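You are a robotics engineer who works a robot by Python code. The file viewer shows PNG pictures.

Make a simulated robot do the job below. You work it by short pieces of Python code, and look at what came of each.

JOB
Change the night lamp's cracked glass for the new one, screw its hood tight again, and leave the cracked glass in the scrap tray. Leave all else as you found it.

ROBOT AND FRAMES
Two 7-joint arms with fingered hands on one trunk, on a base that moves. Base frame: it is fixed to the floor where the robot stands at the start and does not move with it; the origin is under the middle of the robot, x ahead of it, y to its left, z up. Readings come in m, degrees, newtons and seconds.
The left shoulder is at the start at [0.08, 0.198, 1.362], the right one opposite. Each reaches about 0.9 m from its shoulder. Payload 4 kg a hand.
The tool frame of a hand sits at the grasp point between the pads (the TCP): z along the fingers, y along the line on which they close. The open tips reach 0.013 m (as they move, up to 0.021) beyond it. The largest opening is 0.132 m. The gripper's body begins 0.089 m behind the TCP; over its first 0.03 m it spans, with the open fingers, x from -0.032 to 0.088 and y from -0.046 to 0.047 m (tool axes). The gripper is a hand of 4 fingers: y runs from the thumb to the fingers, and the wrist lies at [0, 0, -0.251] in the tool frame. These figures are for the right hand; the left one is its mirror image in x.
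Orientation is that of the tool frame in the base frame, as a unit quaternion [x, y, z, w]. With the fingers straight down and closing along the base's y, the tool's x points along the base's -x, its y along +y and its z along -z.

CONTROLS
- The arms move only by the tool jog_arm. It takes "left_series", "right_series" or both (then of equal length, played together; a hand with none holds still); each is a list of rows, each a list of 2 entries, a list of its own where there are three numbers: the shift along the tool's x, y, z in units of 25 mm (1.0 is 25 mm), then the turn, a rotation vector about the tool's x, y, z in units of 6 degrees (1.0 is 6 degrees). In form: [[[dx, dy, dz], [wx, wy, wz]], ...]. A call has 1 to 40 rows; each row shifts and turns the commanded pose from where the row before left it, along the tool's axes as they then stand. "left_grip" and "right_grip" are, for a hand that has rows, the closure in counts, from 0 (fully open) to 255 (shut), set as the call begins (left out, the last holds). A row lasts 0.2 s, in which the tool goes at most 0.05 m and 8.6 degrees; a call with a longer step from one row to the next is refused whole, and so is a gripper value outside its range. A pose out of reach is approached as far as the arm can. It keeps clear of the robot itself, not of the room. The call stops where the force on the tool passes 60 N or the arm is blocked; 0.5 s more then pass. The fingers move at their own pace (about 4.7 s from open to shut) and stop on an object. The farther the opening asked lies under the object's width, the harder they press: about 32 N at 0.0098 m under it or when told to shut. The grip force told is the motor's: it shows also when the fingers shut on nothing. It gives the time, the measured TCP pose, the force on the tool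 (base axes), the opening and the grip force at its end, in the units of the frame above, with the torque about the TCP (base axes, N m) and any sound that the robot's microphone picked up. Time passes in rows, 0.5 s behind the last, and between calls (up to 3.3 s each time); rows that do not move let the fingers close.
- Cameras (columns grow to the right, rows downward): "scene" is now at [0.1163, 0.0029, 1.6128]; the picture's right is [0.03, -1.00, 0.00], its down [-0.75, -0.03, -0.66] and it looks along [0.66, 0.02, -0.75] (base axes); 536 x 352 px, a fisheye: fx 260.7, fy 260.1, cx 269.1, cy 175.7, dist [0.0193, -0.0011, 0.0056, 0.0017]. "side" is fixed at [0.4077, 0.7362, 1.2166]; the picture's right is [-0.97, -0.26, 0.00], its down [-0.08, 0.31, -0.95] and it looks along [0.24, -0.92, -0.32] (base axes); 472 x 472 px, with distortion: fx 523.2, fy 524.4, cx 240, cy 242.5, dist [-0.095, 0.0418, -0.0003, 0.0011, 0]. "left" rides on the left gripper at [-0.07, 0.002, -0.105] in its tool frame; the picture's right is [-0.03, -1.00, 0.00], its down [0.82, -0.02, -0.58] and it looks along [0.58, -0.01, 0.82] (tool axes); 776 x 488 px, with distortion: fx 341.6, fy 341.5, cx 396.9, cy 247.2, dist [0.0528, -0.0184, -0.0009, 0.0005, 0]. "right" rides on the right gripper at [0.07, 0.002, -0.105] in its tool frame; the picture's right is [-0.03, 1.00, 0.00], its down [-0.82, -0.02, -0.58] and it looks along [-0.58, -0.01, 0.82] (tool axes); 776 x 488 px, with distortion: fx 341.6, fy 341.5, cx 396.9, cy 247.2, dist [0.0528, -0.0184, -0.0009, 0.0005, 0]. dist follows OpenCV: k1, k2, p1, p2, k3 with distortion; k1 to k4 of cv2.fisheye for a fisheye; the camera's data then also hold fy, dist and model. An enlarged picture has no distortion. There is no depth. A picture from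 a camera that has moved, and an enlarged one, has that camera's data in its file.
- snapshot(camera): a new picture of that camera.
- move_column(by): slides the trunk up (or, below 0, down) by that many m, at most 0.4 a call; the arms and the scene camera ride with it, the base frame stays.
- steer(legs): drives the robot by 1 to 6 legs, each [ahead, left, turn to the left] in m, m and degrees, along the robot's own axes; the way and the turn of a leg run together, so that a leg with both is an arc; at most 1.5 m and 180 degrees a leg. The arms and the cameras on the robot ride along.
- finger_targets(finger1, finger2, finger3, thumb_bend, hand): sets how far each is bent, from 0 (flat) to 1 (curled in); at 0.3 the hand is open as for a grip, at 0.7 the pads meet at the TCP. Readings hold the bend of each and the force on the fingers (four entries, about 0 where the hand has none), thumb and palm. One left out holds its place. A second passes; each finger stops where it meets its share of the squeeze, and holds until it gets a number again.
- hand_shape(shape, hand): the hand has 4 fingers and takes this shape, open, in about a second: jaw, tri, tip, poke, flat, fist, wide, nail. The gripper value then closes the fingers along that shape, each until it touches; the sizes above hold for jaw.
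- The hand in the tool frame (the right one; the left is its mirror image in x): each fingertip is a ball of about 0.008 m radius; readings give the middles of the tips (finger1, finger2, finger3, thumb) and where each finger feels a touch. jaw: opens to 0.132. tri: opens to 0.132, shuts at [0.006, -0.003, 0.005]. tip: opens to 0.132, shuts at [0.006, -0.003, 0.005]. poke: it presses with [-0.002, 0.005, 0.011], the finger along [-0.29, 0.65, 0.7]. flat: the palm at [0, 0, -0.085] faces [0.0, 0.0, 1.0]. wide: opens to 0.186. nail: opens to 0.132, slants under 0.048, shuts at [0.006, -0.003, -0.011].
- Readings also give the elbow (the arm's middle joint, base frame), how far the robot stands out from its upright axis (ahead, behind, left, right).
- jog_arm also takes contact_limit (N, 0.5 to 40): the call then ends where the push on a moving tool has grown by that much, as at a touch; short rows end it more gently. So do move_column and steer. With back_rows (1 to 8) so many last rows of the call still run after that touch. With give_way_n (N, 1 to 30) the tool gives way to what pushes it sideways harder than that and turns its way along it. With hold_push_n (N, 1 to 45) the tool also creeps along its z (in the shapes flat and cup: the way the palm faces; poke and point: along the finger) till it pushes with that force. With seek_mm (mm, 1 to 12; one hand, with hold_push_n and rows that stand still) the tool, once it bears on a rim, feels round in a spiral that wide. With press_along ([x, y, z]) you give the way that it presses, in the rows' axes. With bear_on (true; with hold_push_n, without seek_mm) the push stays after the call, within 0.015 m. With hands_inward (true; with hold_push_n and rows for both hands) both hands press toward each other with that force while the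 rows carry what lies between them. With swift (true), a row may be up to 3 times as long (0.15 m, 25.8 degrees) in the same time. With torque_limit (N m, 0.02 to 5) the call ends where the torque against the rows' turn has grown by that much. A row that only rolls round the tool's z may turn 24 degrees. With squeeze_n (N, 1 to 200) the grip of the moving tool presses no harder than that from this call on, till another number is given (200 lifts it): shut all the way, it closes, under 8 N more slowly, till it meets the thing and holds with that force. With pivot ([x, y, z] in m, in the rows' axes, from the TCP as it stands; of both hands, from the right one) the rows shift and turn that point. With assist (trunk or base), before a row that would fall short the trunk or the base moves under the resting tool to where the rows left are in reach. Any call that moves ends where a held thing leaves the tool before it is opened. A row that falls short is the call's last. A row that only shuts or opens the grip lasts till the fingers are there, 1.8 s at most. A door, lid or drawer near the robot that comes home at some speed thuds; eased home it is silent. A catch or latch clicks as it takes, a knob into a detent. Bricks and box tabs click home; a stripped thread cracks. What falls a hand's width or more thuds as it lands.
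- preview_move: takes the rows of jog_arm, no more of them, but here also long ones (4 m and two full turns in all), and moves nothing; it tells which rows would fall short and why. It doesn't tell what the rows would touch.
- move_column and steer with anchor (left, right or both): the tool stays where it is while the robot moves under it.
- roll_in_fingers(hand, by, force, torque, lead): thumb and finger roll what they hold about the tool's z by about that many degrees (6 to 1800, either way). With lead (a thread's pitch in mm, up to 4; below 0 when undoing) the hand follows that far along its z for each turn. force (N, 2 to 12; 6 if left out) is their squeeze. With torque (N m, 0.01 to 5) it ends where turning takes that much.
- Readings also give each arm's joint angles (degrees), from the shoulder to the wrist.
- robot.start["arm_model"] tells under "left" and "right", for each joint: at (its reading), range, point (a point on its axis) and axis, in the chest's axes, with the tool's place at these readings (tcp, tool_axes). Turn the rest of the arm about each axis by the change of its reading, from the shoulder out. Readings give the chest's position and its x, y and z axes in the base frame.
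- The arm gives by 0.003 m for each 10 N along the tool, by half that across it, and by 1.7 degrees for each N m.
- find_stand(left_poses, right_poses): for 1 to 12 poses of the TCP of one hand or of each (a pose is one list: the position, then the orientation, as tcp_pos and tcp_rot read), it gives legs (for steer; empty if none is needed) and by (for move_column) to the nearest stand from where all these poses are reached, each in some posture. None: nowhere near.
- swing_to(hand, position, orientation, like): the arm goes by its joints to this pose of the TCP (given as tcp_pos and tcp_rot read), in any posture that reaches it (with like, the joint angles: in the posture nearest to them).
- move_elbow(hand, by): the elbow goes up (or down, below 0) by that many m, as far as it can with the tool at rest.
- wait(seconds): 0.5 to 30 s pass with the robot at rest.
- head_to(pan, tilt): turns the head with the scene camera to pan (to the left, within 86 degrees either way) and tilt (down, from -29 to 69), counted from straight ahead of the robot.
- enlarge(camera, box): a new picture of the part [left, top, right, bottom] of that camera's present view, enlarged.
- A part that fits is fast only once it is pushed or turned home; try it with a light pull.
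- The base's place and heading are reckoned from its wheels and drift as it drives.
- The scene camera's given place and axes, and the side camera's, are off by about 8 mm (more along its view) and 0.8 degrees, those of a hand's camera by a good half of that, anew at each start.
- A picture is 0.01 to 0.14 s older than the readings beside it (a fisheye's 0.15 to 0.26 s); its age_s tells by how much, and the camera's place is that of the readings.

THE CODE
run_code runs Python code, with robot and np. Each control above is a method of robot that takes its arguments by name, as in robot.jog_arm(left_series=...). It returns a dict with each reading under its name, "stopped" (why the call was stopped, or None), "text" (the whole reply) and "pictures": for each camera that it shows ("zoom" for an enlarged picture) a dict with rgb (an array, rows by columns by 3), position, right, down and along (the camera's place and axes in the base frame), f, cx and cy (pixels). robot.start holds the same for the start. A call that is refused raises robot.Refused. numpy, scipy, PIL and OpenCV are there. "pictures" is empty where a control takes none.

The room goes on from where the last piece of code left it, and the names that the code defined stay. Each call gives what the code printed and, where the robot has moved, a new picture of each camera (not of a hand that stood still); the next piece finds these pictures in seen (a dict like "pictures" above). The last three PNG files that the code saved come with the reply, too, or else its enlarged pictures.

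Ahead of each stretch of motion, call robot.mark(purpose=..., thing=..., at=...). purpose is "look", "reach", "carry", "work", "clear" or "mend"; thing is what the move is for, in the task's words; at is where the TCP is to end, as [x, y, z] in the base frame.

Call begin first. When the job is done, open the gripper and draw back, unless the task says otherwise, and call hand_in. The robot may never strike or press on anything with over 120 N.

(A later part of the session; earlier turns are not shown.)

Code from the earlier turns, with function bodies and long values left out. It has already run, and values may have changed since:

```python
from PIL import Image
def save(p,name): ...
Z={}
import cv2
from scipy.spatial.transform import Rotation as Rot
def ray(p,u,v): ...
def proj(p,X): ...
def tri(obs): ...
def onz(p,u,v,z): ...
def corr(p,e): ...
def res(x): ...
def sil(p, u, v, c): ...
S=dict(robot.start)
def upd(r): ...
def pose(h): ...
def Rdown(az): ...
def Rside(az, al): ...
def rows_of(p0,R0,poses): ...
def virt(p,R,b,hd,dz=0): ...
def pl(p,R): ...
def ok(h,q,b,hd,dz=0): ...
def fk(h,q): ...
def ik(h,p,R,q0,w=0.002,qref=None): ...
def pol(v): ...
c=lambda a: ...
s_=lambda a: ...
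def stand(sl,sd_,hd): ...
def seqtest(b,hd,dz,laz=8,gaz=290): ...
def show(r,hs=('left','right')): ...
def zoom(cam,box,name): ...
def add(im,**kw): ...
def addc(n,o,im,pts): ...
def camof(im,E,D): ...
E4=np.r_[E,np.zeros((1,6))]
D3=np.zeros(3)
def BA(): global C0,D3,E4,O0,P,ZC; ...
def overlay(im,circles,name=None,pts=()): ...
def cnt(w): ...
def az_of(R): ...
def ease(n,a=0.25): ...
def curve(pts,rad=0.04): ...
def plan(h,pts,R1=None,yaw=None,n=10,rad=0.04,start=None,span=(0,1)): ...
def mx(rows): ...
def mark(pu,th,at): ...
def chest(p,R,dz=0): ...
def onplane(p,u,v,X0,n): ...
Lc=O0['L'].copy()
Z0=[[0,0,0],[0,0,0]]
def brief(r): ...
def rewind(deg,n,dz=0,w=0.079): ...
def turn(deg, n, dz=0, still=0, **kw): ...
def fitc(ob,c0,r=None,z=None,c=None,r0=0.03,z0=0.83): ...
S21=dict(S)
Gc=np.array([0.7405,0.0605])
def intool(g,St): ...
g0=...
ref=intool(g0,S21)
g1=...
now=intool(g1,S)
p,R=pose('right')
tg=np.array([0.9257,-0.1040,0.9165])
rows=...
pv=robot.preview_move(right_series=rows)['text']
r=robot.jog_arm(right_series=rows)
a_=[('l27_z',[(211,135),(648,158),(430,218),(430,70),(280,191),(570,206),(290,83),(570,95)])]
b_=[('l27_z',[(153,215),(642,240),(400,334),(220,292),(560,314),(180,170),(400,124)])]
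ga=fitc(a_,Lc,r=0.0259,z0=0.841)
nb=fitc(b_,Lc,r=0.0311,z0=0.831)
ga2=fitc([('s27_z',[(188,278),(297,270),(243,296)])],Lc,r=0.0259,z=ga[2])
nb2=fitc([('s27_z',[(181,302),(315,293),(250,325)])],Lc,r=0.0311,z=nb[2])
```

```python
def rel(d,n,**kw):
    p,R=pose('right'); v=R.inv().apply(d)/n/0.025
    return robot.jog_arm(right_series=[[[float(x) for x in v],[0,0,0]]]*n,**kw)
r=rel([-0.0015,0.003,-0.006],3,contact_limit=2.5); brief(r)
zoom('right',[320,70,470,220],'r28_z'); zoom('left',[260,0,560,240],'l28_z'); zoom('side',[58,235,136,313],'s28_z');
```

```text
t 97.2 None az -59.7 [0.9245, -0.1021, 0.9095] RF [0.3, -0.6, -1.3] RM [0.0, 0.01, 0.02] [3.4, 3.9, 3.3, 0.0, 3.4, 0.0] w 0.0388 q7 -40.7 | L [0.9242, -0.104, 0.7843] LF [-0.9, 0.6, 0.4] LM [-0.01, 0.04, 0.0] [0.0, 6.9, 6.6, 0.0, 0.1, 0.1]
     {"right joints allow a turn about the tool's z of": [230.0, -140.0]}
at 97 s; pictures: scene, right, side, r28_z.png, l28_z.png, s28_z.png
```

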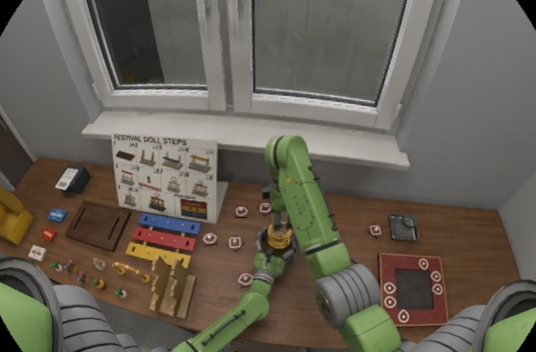

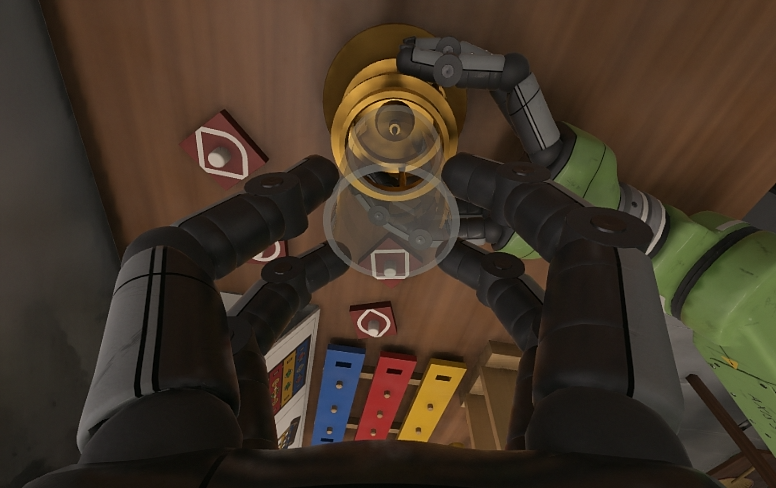

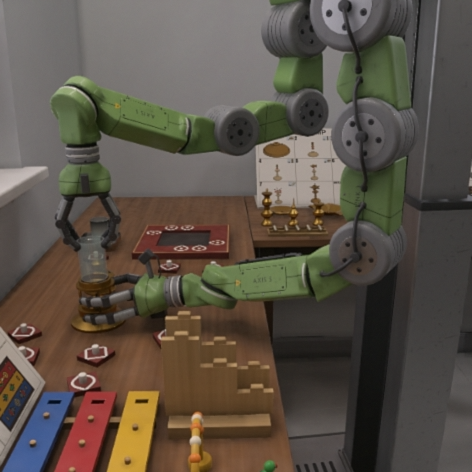

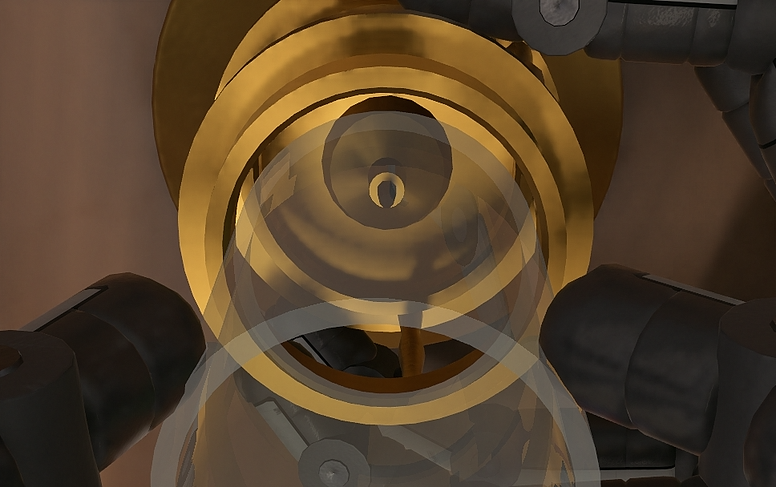

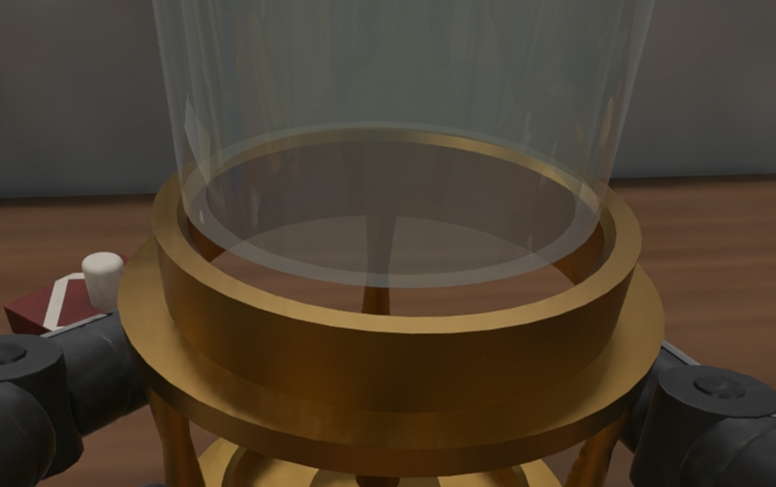

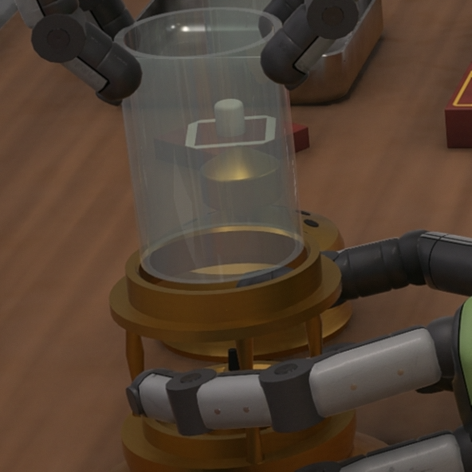

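```python
p,R=pose('right')
steps=[[0.0004,-0.0008,-0.001]]+[[0,0,-d] for d in [0.002,0.002,0.003,0.004]+[0.005]*7+[0.003,0.002]+[0.0015]*8]
print(np.sum(steps,0))
r=robot.jog_arm(right_series=[[[float(x) for x in R.inv().apply(d)/0.025],[0,0,0]] for d in steps],contact_limit=2.5); brief(r); print(r.get('right_touch'))
Z['l29']=robot.snapshot(camera='left')['pictures']['left']; save(Z['l29'],'l29.png')
zoom('left',[300,190,510,350],'l29_z'); zoom('side',[55,240,140,325],'s29_z');
```

```text
[ 0.0004 -0.0008 -0.064 ]
t 102.2 stopped in row 22 (right hand): the force on the tool changed by as much as was asked; the commanded pose now lies on the row's line, as far along as the tool got az -59.7 [0.9243, -0.1034, 0.8497] RF [0.2, -0.2, -0.4] RM [-0.01, -0.01, 0.0] [3.8, 3.9, 3.8, 0.0, 4.0, 0.0] w 0.0393 q7 -33.4 | L [0.9241, -0.104, 0.7844] LF [-0.4, 0.2, -0.2] LM [-0.03, 0.0, 0.01] [0.0, 7.0, 6.5, 0.0, 0.0, 0.0]
     {"right joints allow a turn about the tool's z of": [220.0, -150.0], 'stopped in row 22 (right hand)': "the force on the tool changed by as much as was asked; the commanded pose now lies on the row's line, as far along as the tool got"}
[[0.0137, 0.021, 0.0052], [-0.0152, 0.021, 0.0043], [-0.0138, -0.0227, 0.0041], [0.0156, -0.0225, 0.0048]]
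at 102 s; pictures: scene, right, side, l29.png, l29_z.png, s29_z.png
```

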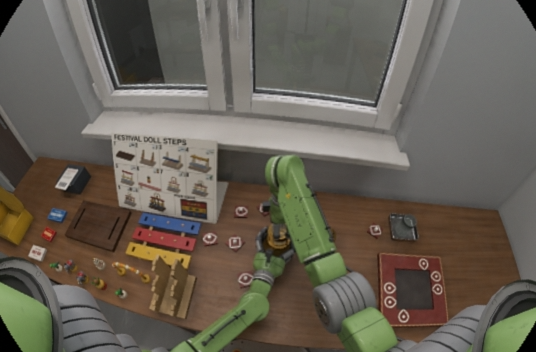

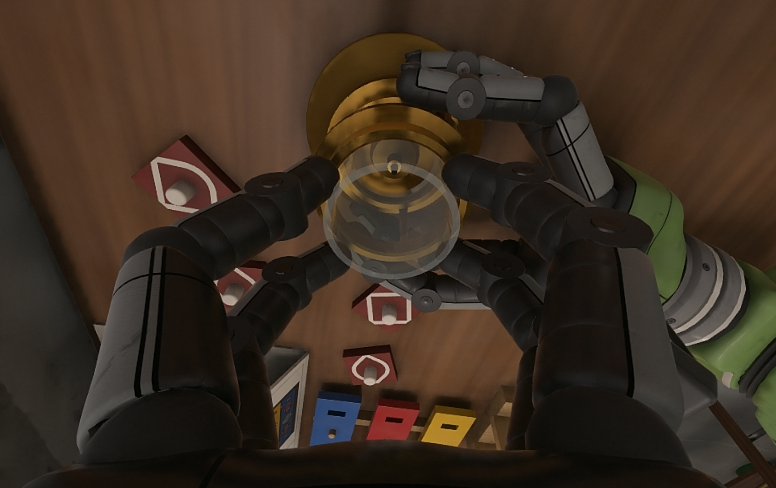

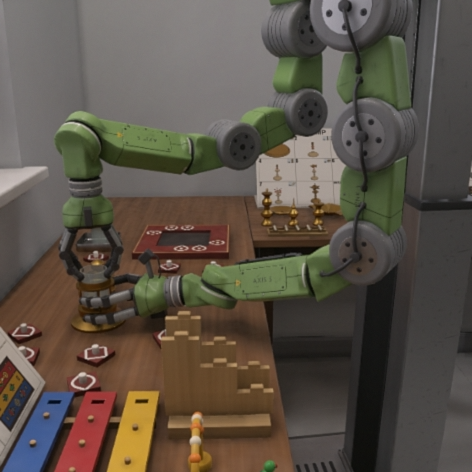

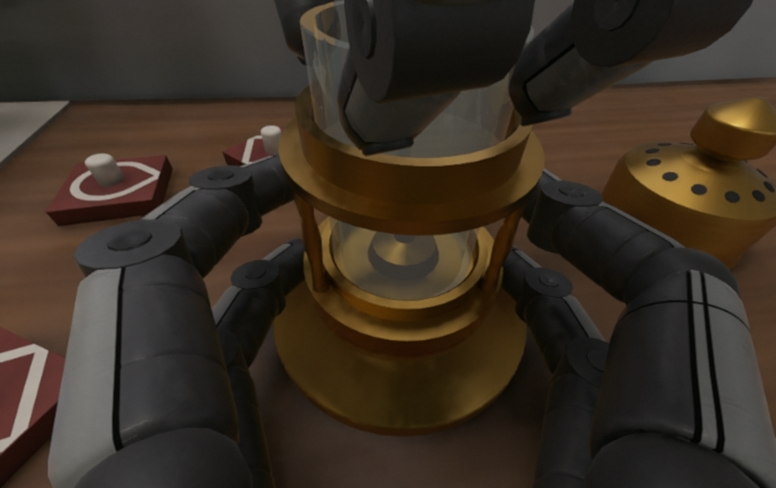

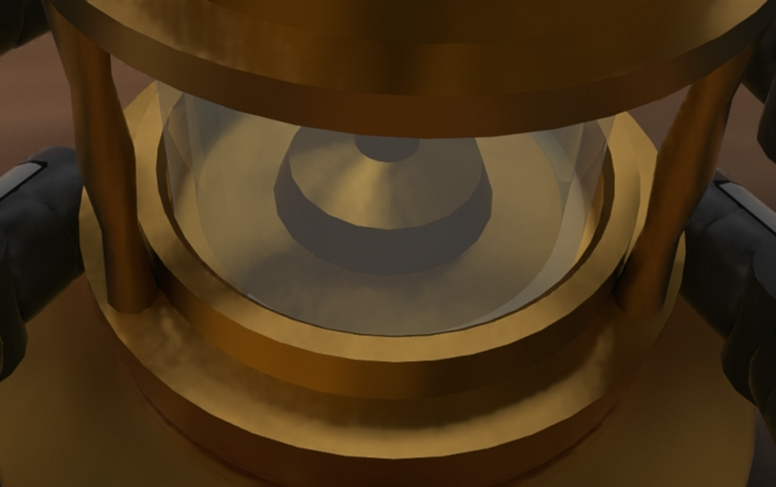

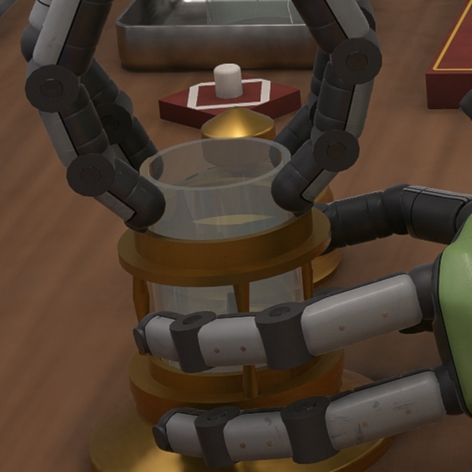

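```python
p,R=pose('right'); Hg=np.array([1.0,-0.245,0.7628])
mark('reach',"night lamp's hood",Hg)
rows=[Z0]+plan('right',[np.r_[p[:2],0.893],np.r_[Hg[:2],0.893],Hg],Rdown(360),n=14,rad=[0.02,0.055],span=(0.08,0.75)); print(mx(rows))
pv=robot.preview_move(right_series=rows)['text']; print(pv); assert 'every row' in pv and mx(rows)[1]<8.6
r=robot.jog_arm(right_series=rows,right_grip=cnt(0.08)); brief(r)
Z['l30']=robot.snapshot(camera='left')['pictures']['left']; save(Z['l30'],'l30.png'); zoom('left',[260,0,560,240],'l30_z');
```

```text
(0.0266, 7.76)
every row is in reach
right fingertips at the last pose, as now bent (base frame): [[1.018, -0.269, 0.757], [0.982, -0.269, 0.757], [0.982, -0.218, 0.757], [1.019, -0.216, 0.758]]
t 107.4 None az 0.1 [1.0, -0.2432, 0.7619] RF [0.1, -0.1, 0.0] RM [0.02, 0.0, 0.01] [0.0, 0.1, 0.1, 0.0, 0.0, 0.0] w 0.0791 q7 -101.3 | L [0.9242, -0.1041, 0.7843] LF [-0.4, 1.8, -0.3] LM [-0.02, 0.02, -0.01] [0.1, 7.3, 6.3, 0.0, 0.1, 0.0]
     {"right joints allow a turn about the tool's z of": [280.0, -70.0]}
at 107 s; pictures: scene, right, side, l30.png, l30_z.png
```

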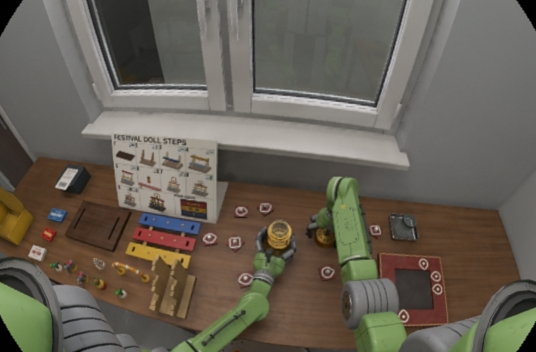

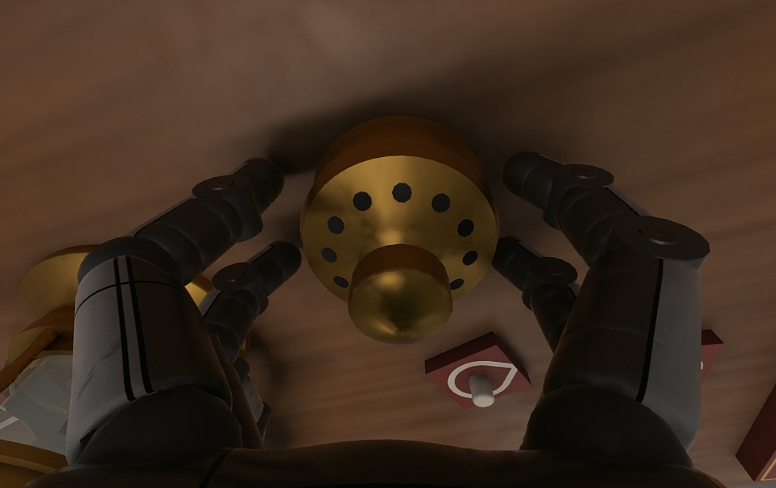

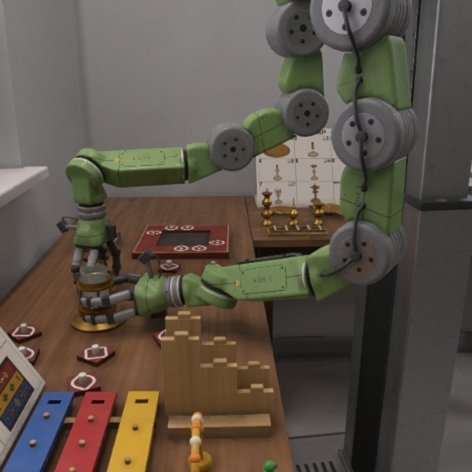

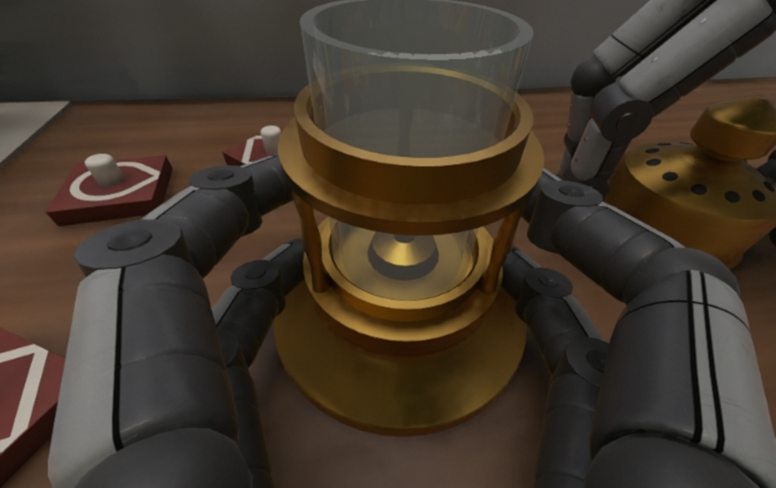

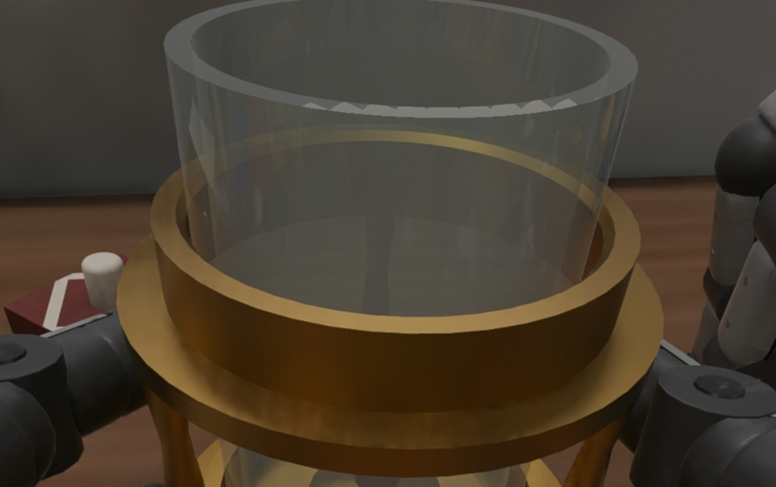

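```python
r=robot.jog_arm(right_series=[[[0,0.002/0.025,0],[0,0,0]]]+[Z0]*5,right_grip=255,squeeze_n=14); brief(r)
assert sorted(r['right_finger forces'])[2]>6
p,R=pose('right'); offh=p[2]-0.740; print(offh)
tg=np.array([0.9253,-0.1040,0.837+offh])
mark('carry',"night lamp's hood onto the lamp",[tg[0],tg[1],0.8305+offh])
rows=plan('right',[np.r_[p[:2],0.90],np.r_[tg[:2],0.90],tg],Rdown(70),n=17,rad=[0.04,0.018],span=(0.15,0.9)); print(mx(rows))
pv=robot.preview_move(right_series=rows)['text']; print(pv); assert 'every row' in pv and mx(rows)[1]<8.6
r=robot.jog_arm(right_series=rows); brief(r)
Z['l31']=robot.snapshot(camera='left')['pictures']['left']; zoom('left',[240,40,590,280],'l31_z'); zoom('side',[58,235,136,313],'s31_z');
```

```text
t 108.9 None az 0.1 [1.0006, -0.2447, 0.7621] RF [-0.9, -0.3, 0.3] RM [0.0, 0.03, 0.0] [11.7, 12.4, 12.3, 0.0, 10.7, 0.0] w 0.0565 q7 -101.6 | L [0.9242, -0.1041, 0.7843] LF [0.6, 1.3, 0.6] LM [-0.05, 0.0, 0.01] [0.0, 7.4, 6.1, 0.0, 0.0, 0.0]
     {'left_mean force': [-0.37, 0.87, 0.27], 'right_mean force': [0.04, 0.05, -0.12], "right joints allow a turn about the tool's z of": [280.0, -70.0]}
0.02210000000000001
(0.0227, 6.68)
every row is in reach
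right fingertips at the last pose, as now bent (base frame): [[0.965, -0.1, 0.854], [0.954, -0.135, 0.854], [0.884, -0.109, 0.854], [0.899, -0.076, 0.854]]
t 112.6 None az 69.8 [0.9247, -0.1047, 0.86] RF [0.2, -0.6, -1.5] RM [0.0, -0.02, -0.02] [11.9, 12.3, 12.5, 0.1, 10.8, 0.0] w 0.0566 q7 -157.9 | L [0.9242, -0.1041, 0.7843] LF [-0.2, -0.5, -0.4] LM [-0.05, 0.02, 0.06] [0.0, 6.8, 6.9, 0.1, 0.0, 0.0]
     {"right joints allow a turn about the tool's z of": [350.0, -20.0]}
at 113 s; pictures: scene, right, side, l31_z.png, s31_z.png
```

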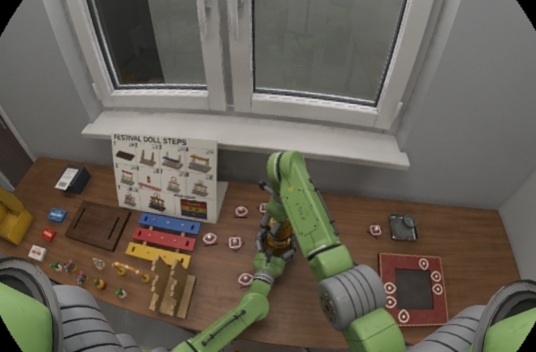

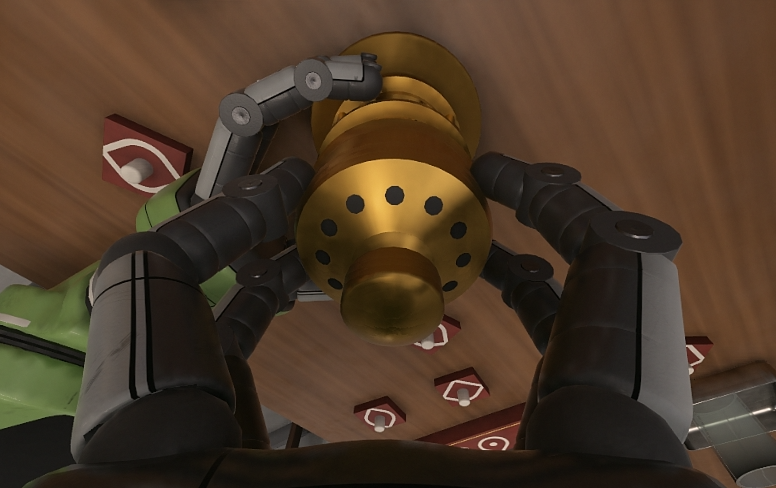

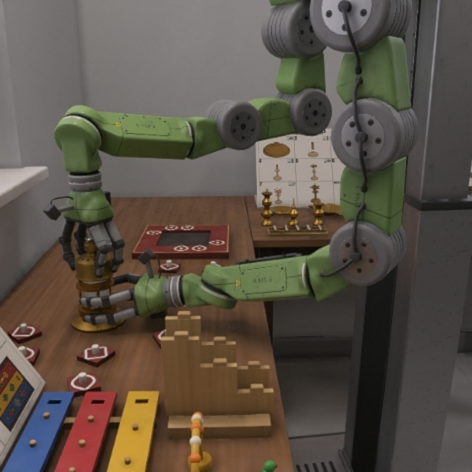

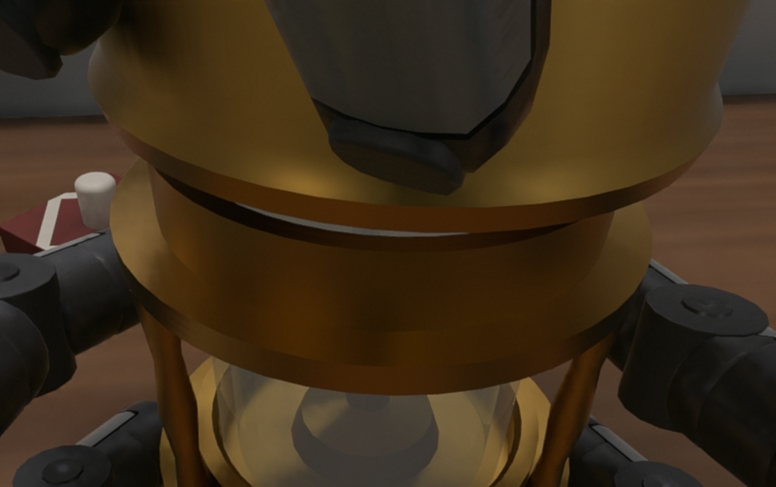

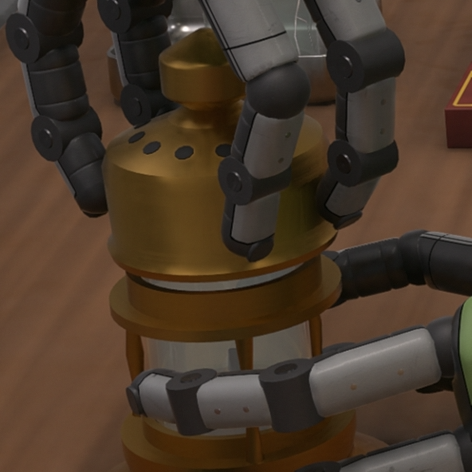

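```python
ha=fitc([('l31_z',[(88,75),(723,108),(470,207),(300,195),(180,158),(600,191),(680,160)])],Lc,r=0.0368,z0=0.84)
ra=fitc([('l31_z',[(110,218),(652,240),(385,367),(180,313),(580,333)])],Lc,r=0.0368,z0=0.822)
print(ha,ra,ra[0]-ha[0])
c_=camof('s31_z',E4,D3)
print('side hood',[sil(c_,a,b,Lc) for a,b in[(107,243),(338,229)]],'ring',[sil(c_,a,b,Lc) for a,b in[(109,297),(342,281)]])
g=fitc([('l30_z',[(163,45),(638,67),(420,118),(250,99),(570,106),(230,7),(570,21)])],Lc,r=0.0259,z0=0.849); print('new glass top',g, 'ring z',ra[2])
```

```text
(array([ 0.9272, -0.1077]), 0.0368, 0.8415, 1.09) (array([ 0.9272, -0.1061]), 0.0368, 0.823, 0.41) [0.     0.0016]
side hood [(0.0351, 0.8419), (-0.0375, 0.8381)] ring [(0.0364, 0.8232), (-0.0373, 0.8195)]
new glass top (array([ 0.9279, -0.1055]), 0.0259, 0.8507, 1.29) ring z 0.823
at 113 s; pictures: none, as the robot has not moved
```

```python
p,R=pose('right')
steps=[[0,0.0016,-0.0015]]+[[0,0,-0.0015]]*9
r=robot.jog_arm(right_series=[[[float(x) for x in R.inv().apply(d)/0.025],[0,0,0]] for d in steps],contact_limit=3); brief(r)
Z['l32']=robot.snapshot(camera='left')['pictures']['left']; save(Z['l32'],'l32.png'); zoom('left',[240,40,590,280],'l32_z'); zoom('side',[58,235,136,313],'s32_z');
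```

```text
t 114.6 stopped in row 8 (right hand): the force on the tool changed by as much as was asked; the commanded pose now lies on the row's line, as far along as the tool got az 69.8 [0.9246, -0.1023, 0.8505] RF [-0.1, 0.3, -3.0] RM [-0.04, -0.05, 0.0] [12.4, 12.8, 13.1, 0.1, 11.4, 0.1] w 0.0566 q7 -156.9 | L [0.9242, -0.1042, 0.7843] LF [0.2, -0.3, -0.7] LM [-0.02, 0.03, 0.03] [0.0, 6.5, 7.2, 0.1, 0.0, 0.1]
     {"right joints allow a turn about the tool's z of": [350.0, -20.0], 'stopped in row 8 (right hand)': "the force on the tool changed by as much as was asked; the commanded pose now lies on the row's line, as far along as the tool got"}
at 115 s; pictures: scene, right, side, l32.png, l32_z.png, s32_z.png
```

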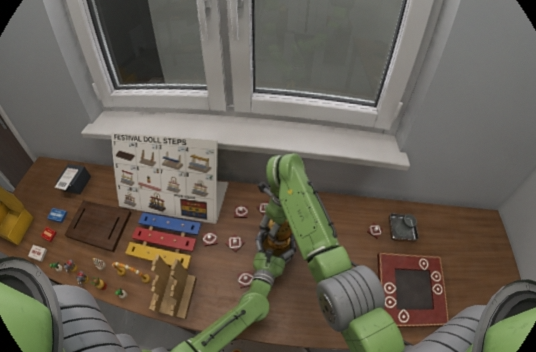

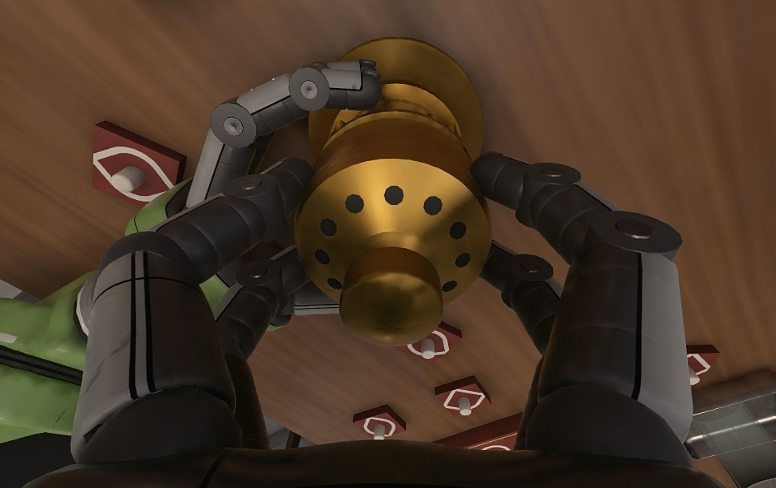

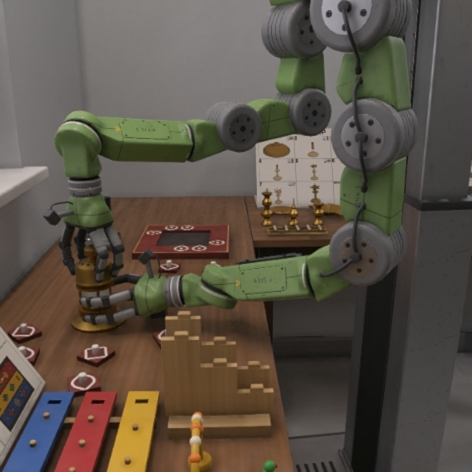

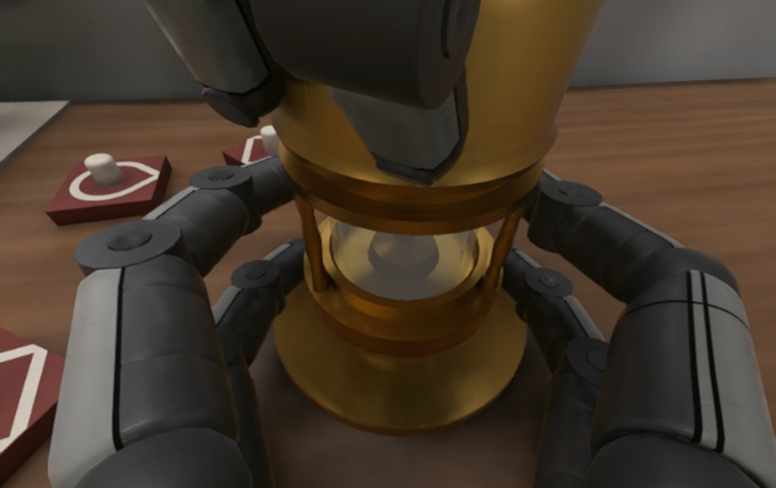

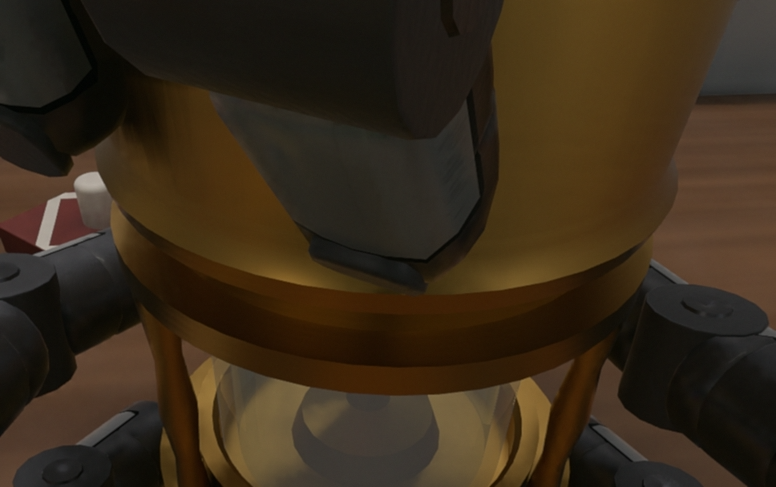

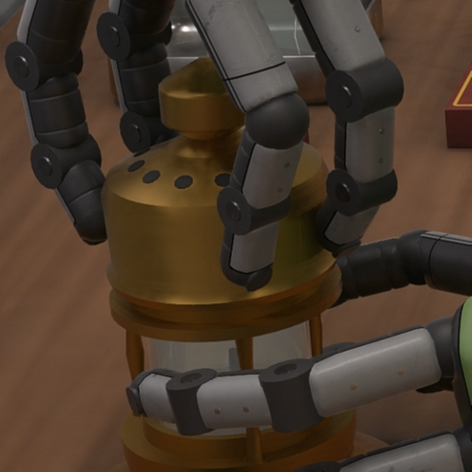

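```python
mark('work',"screw the night lamp's hood tight",[0.925,-0.1035,0.8445])
r=turn(-330,18,-0.002,hold_push_n=1.5,torque_limit=0.2); brief(r)
Z['l33']=robot.snapshot(camera='left')['pictures']['left']; save(Z['l33'],'l33.png'); zoom('side',[55,250,140,335],'s33_z');
```

```text
t 118.7 None az 99.5 [0.9247, -0.1022, 0.8479] RF [-0.3, 2.1, -1.3] RM [0.07, -0.06, 0.04] [13.2, 13.1, 13.8, 0.0, 10.9, 0.0] w 0.0566 q7 154.0 | L [0.9244, -0.1039, 0.7844] LF [0.1, -0.1, -0.4] LM [-0.02, -0.01, 0.0] [0.1, 6.7, 7.1, 0.0, 0.1, 0.0]
     {"right joints allow a turn about the tool's z of": [20.0, -350.0]}
at 119 s; pictures: scene, right, side, l33.png, s33_z.png
```

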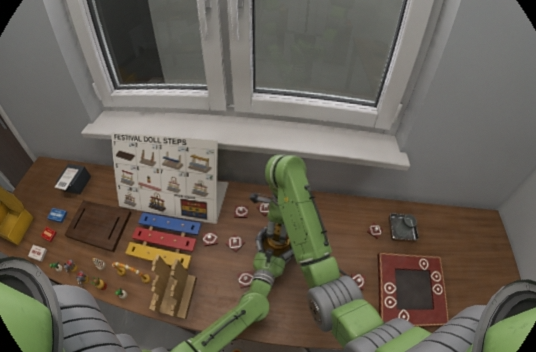

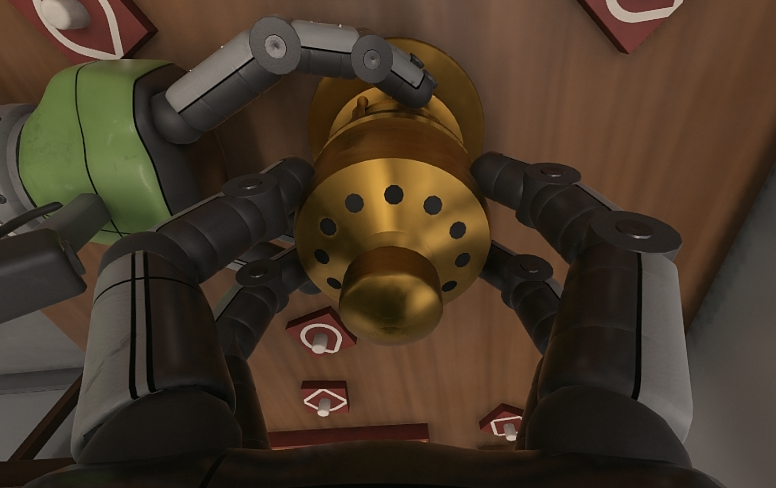

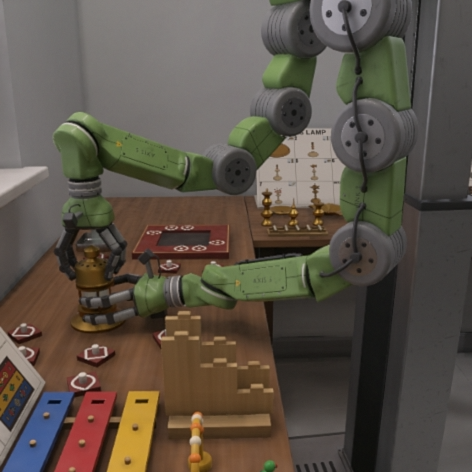

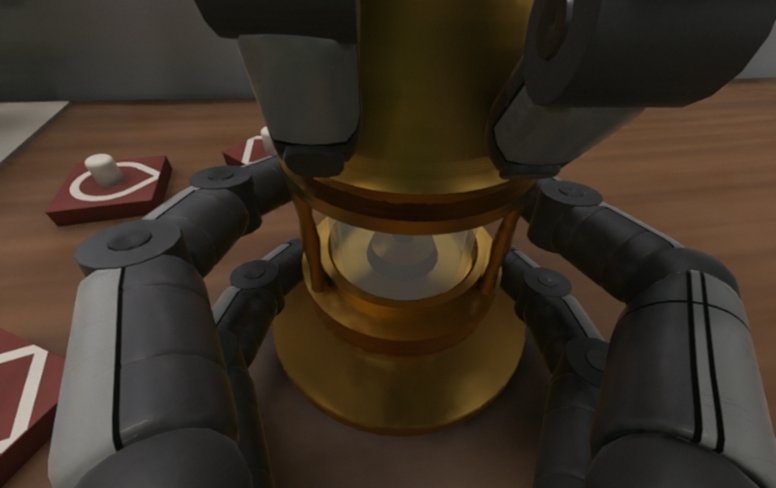

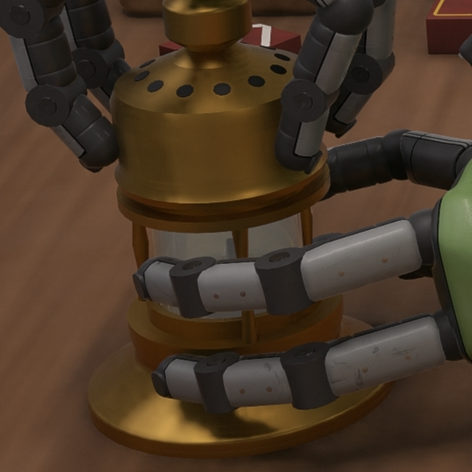

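```python
r=rewind(333,17,0.0003); brief(r)
assert r['stopped'] is None
r=robot.jog_arm(right_series=[Z0],right_grip=255,squeeze_n=14); brief(r)
r=turn(-336,18,-0.002,hold_push_n=1.5,torque_limit=0.2); brief(r)
Z['l34']=robot.snapshot(camera='left')['pictures']['left']; save(Z['l34'],'l34.png'); zoom('side',[55,250,140,335],'s34_z');
```

```text
t 123.8 None az 73.2 [0.9248, -0.1033, 0.8477] RF [-0.1, -0.7, -0.2] RM [0.0, 0.01, 0.01] [0.0, 0.0, 0.0, 0.0, 0.0, 0.0] w 0.0776 q7 -161.6 | L [0.9244, -0.104, 0.7843] LF [1.8, -0.3, 0.0] LM [0.01, 0.02, -0.02] [0.0, 7.0, 6.7, 0.0, 0.1, 0.0]
     {"right joints allow a turn about the tool's z of": [350.0, -10.0]}
t 125.2 None az 72.8 [0.9249, -0.1034, 0.8476] RF [1.0, 0.3, 0.7] RM [-0.01, 0.0, -0.02] [11.5, 11.2, 11.0, 0.0, 11.3, 0.1] w 0.056 q7 -161.4 | L [0.9244, -0.104, 0.7843] LF [0.8, 0.9, 1.6] LM [-0.01, -0.01, -0.02] [0.1, 7.1, 6.6, 0.1, 0.1, 0.0]
     {'left_mean force': [0.44, 0.38, -0.04], 'right_mean force': [0.09, -0.06, 0.11], "right joints allow a turn about the tool's z of": [350.0, -10.0]}
t 129.3 None az 97.0 [0.9253, -0.1026, 0.8453] RF [-0.4, -1.5, 0.8] RM [-0.03, 0.05, 0.03] [13.1, 12.9, 13.6, 0.0, 12.2, 0.0] w 0.0563 q7 156.1 | L [0.9244, -0.104, 0.7844] LF [0.3, 1.3, 0.1] LM [-0.02, -0.03, -0.02] [0.0, 7.2, 6.6, 0.0, 0.0, 0.0]
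     {"right joints allow a turn about the tool's z of": [20.0, -350.0]}
at 129 s; pictures: scene, side, l34.png, s34_z.png
```

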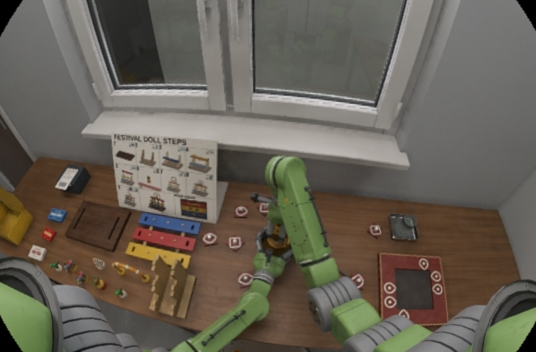

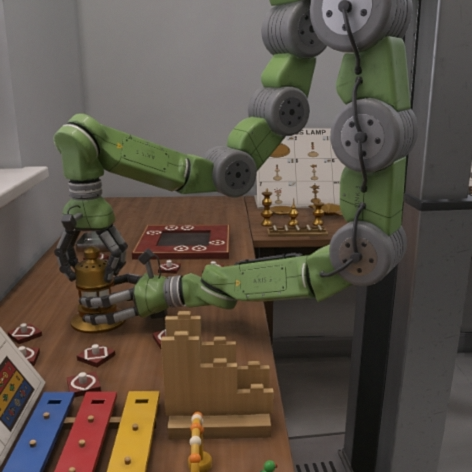

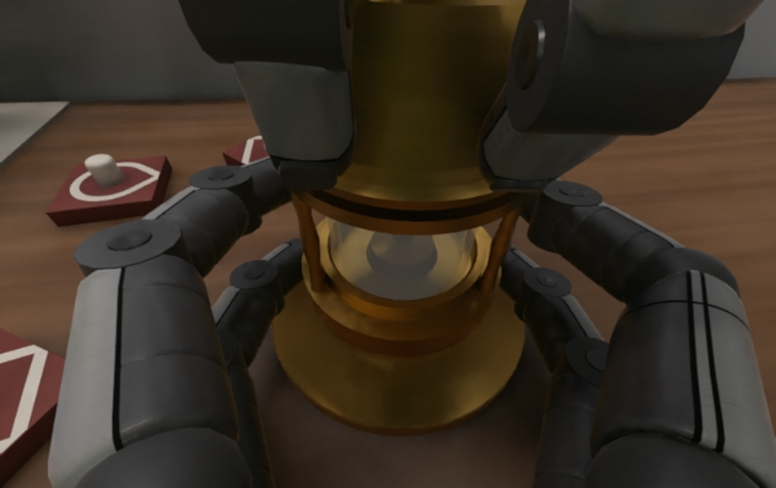

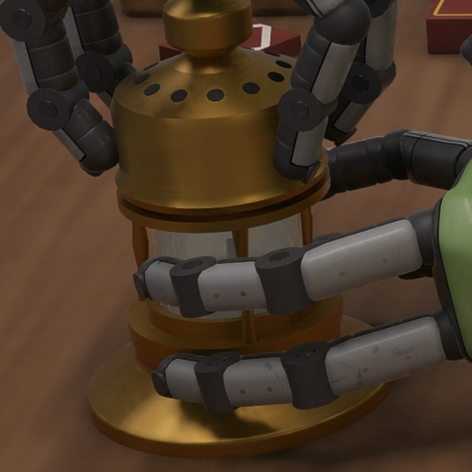

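```python
def strip(names,box=(380,165,500,245),k=5,name='strip.png',cols=3):
    ims=[]
    for n in names:
        I=np.asarray(Z[n]['rgb']).astype(np.float32)[box[1]:box[3],box[0]:box[2]]
        I=cv2.resize(np.clip(I*1.8,0,255).astype(np.uint8),None,fx=k,fy=k,interpolation=cv2.INTER_CUBIC); cv2.putText(I,n,(5,20),0,0.7,(255,255,255),2); ims.append(I)
    while len(ims)%cols: ims.append(ims[0]*0)
    Image.fromarray(np.vstack([np.hstack(ims[i:i+cols]) for i in range(0,len(ims),cols)])).save(name)
strip(['l4','l7','l34','l11','l33','l10'],k=3)
for n in ['l4','l7','l8','l34','l10','l11','l33']:
    c=np.asarray(Z[n]['rgb']).astype(float)[196:234,408:420,0].mean(1); print(n,np.round(c).astype(int).tolist())
```

```text
l4 [42, 43, 44, 45, 44, 44, 43, 42, 42, 44, 45, 46, 47, 46, 44, 44, 45, 44, 44, 44, 41, 35, 29, 29, 40, 53, 57, 58, 58, 58, 58, 58, 58, 57, 57, 58, 56, 56]
l7 [23, 26, 33, 41, 49, 54, 55, 52, 51, 51, 51, 51, 50, 49, 43, 29, 14, 8, 7, 7, 7, 7, 9, 12, 30, 55, 64, 64, 64, 65, 65, 65, 65, 65, 65, 65, 64, 63]
l8 [54, 54, 54, 54, 54, 54, 54, 51, 50, 50, 51, 50, 50, 49, 44, 32, 16, 9, 8, 7, 8, 8, 9, 11, 26, 50, 61, 64, 64, 64, 65, 64, 64, 64, 64, 64, 64, 62]
l34 [52, 51, 52, 53, 54, 53, 52, 53, 53, 53, 52, 52, 51, 46, 29, 15, 10, 9, 9, 8, 8, 9, 10, 11, 16, 35, 57, 63, 64, 64, 64, 64, 63, 64, 64, 64, 64, 62]
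l10 [53, 56, 56, 54, 54, 56, 58, 60, 61, 61, 54, 35, 19, 15, 14, 13, 13, 12, 12, 14, 14, 14, 14, 14, 20, 37, 54, 59, 59, 59, 60, 60, 60, 60, 60, 60, 59, 58]
l11 [48, 49, 49, 48, 49, 48, 48, 46, 38, 25, 20, 19, 19, 18, 18, 17, 16, 17, 18, 19, 18, 18, 17, 18, 24, 41, 55, 59, 59, 59, 59, 59, 59, 59, 59, 59, 59, 58]
l33 [57, 57, 56, 55, 55, 54, 49, 37, 28, 25, 25, 25, 25, 24, 23, 23, 22, 24, 24, 24, 23, 22, 22, 22, 26, 41, 60, 66, 67, 67, 67, 67, 67, 67, 67, 67, 67, 64]
at 129 s; pictures: strip.png
```

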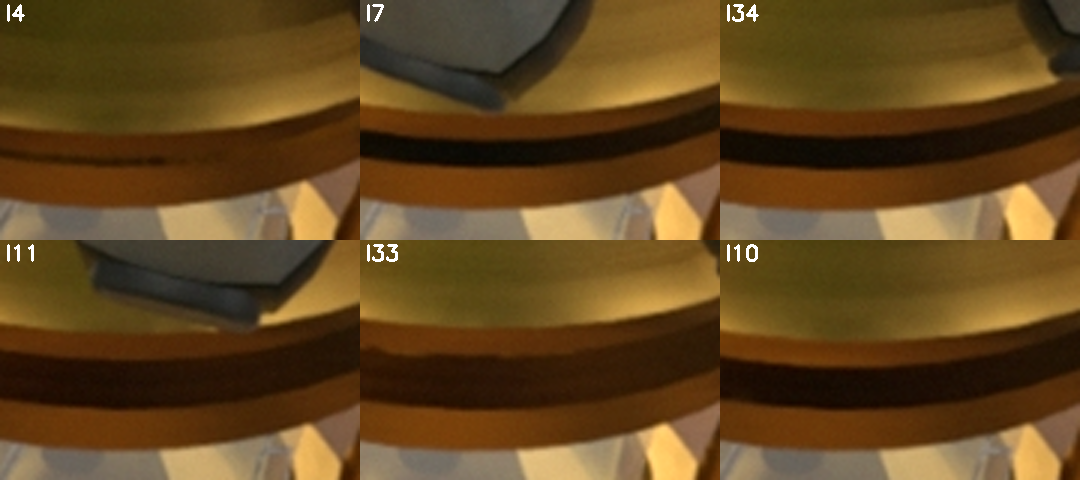

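```python
r=rewind(260,14,0.0008); brief(r)
assert r['stopped'] is None
r=robot.jog_arm(right_series=[Z0],right_grip=255,squeeze_n=14); brief(r)
r=turn(-260,14,-0.0016,hold_push_n=1.5,torque_limit=0.2); brief(r)
assert r['stopped'] is None
Z['l35']=robot.snapshot(camera='left')['pictures']['left']
r=rewind(195,11,0.0005); brief(r)
assert r['stopped'] is None
r=robot.jog_arm(right_series=[Z0],right_grip=255,squeeze_n=20); brief(r); az0=az_of(pose('right')[1])
r=turn(-120,8,-0.0007,torque_limit=0.2); brief(r)
Z['l36']=robot.snapshot(camera='left')['pictures']['left']; save(Z['l36'],'l36.png'); zoom('side',[55,250,140,335],'s36_z');
for n in ['l4','l35','l36']:
    c=np.asarray(Z[n]['rgb']).astype(float)[196:238,408:420,0].mean(1); print(n,np.round(c).astype(int).tolist())
```

```text
t 133.8 None az -3.0 [0.9249, -0.1027, 0.8466] RF [0.0, 0.2, -0.1] RM [0.03, 0.03, -0.01] [0.0, 0.1, 0.0, 0.0, 0.0, 0.1] w 0.0781 q7 -91.1 | L [0.9244, -0.104, 0.7844] LF [0.3, 0.3, 0.9] LM [-0.02, 0.01, -0.01] [0.1, 7.0, 6.7, 0.0, 0.0, 0.0]
     {"right joints allow a turn about the tool's z of": [280.0, -90.0]}
t 135.2 None az -3.3 [0.9249, -0.1028, 0.8464] RF [0.1, 0.9, 0.4] RM [0.02, 0.01, -0.03] [11.4, 10.9, 10.2, 0.0, 11.4, 0.0] w 0.0573 q7 -90.9 | L [0.9244, -0.104, 0.7844] LF [-0.1, 0.1, 0.1] LM [0.01, -0.01, -0.02] [0.0, 7.1, 6.6, 0.0, 0.1, 0.0]
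     {'left_mean force': [0.54, 0.21, -0.08], 'right_mean force': [0.17, -0.3, -0.12], "right joints allow a turn about the tool's z of": [280.0, -90.0]}
t 138.5 None az 96.8 [0.925, -0.1032, 0.8446] RF [1.2, -3.0, -0.5] RM [-0.03, -0.06, 0.03] [13.7, 13.7, 13.3, 0.0, 12.3, 0.0] w 0.0568 q7 155.2 | L [0.9244, -0.1041, 0.7844] LF [-0.2, 1.9, -0.5] LM [0.01, -0.01, -0.03] [0.0, 7.5, 6.2, 0.1, 0.1, 0.0]
     {"right joints allow a turn about the tool's z of": [20.0, -350.0]}
t 142.7 None az -68.0 [0.9247, -0.1008, 0.8437] RF [-0.6, 0.1, -0.1] RM [-0.02, -0.02, 0.04] [0.1, 0.1, 0.1, 0.0, 0.0, 0.0] w 0.0771 q7 -30.5 | L [0.9243, -0.104, 0.7844] LF [1.7, -0.1, -0.5] LM [0.02, -0.04, 0.0] [0.0, 7.2, 6.7, 0.0, 0.0, 0.0]
     {"right joints allow a turn about the tool's z of": [210.0, -150.0]}
t 144.1 None az -68.1 [0.9244, -0.1004, 0.8433] RF [0.0, 1.7, 0.6] RM [-0.02, -0.07, 0.07] [17.4, 16.3, 15.6, 0.0, 17.1, 0.0] w 0.0559 q7 -30.4 | L [0.9244, -0.1039, 0.7844] LF [0.3, 0.4, 0.2] LM [0.0, 0.03, -0.01] [0.0, 6.8, 6.9, 0.0, 0.0, 0.1]
     {'left_mean force': [0.59, 0.03, 0.03], 'right_mean force': [0.03, 0.12, -0.07], "right joints allow a turn about the tool's z of": [210.0, -150.0]}
t 146.0 None az 171.6 [0.9248, -0.1036, 0.844] RF [1.4, -2.1, -0.8] RM [0.02, -0.01, 0.03] [17.5, 16.8, 17.3, 0.0, 18.4, 0.0] w 0.0559 q7 83.2 | L [0.9241, -0.1042, 0.7842] LF [-1.6, 0.5, 0.2] LM [-0.02, 0.04, -0.03] [0.1, 6.8, 6.4, 0.0, 0.0, 0.1]
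     {"right joints allow a turn about the tool's z of": [90.0, -270.0]}
l4 [42, 43, 44, 45, 44, 44, 43, 42, 42, 44, 45, 46, 47, 46, 44, 44, 45, 44, 44, 44, 41, 35, 29, 29, 40, 53, 57, 58, 58, 58, 58, 58, 58, 57, 57, 58, 56, 56, 62, 67, 66, 64]
l35 [46, 47, 48, 47, 47, 48, 49, 50, 50, 51, 52, 53, 52, 53, 54, 54, 55, 55, 50, 34, 15, 8, 7, 8, 12, 31, 54, 61, 62, 62, 62, 62, 62, 62, 62, 62, 62, 61, 60, 66, 71, 71]
l36 [42, 44, 46, 47, 48, 48, 48, 47, 47, 48, 50, 51, 53, 55, 55, 50, 50, 52, 54, 56, 57, 54, 45, 29, 21, 24, 36, 51, 56, 57, 57, 57, 57, 57, 57, 57, 57, 57, 55, 55, 61, 66]
at 146 s; pictures: scene, right, side, l36.png, s36_z.png
```

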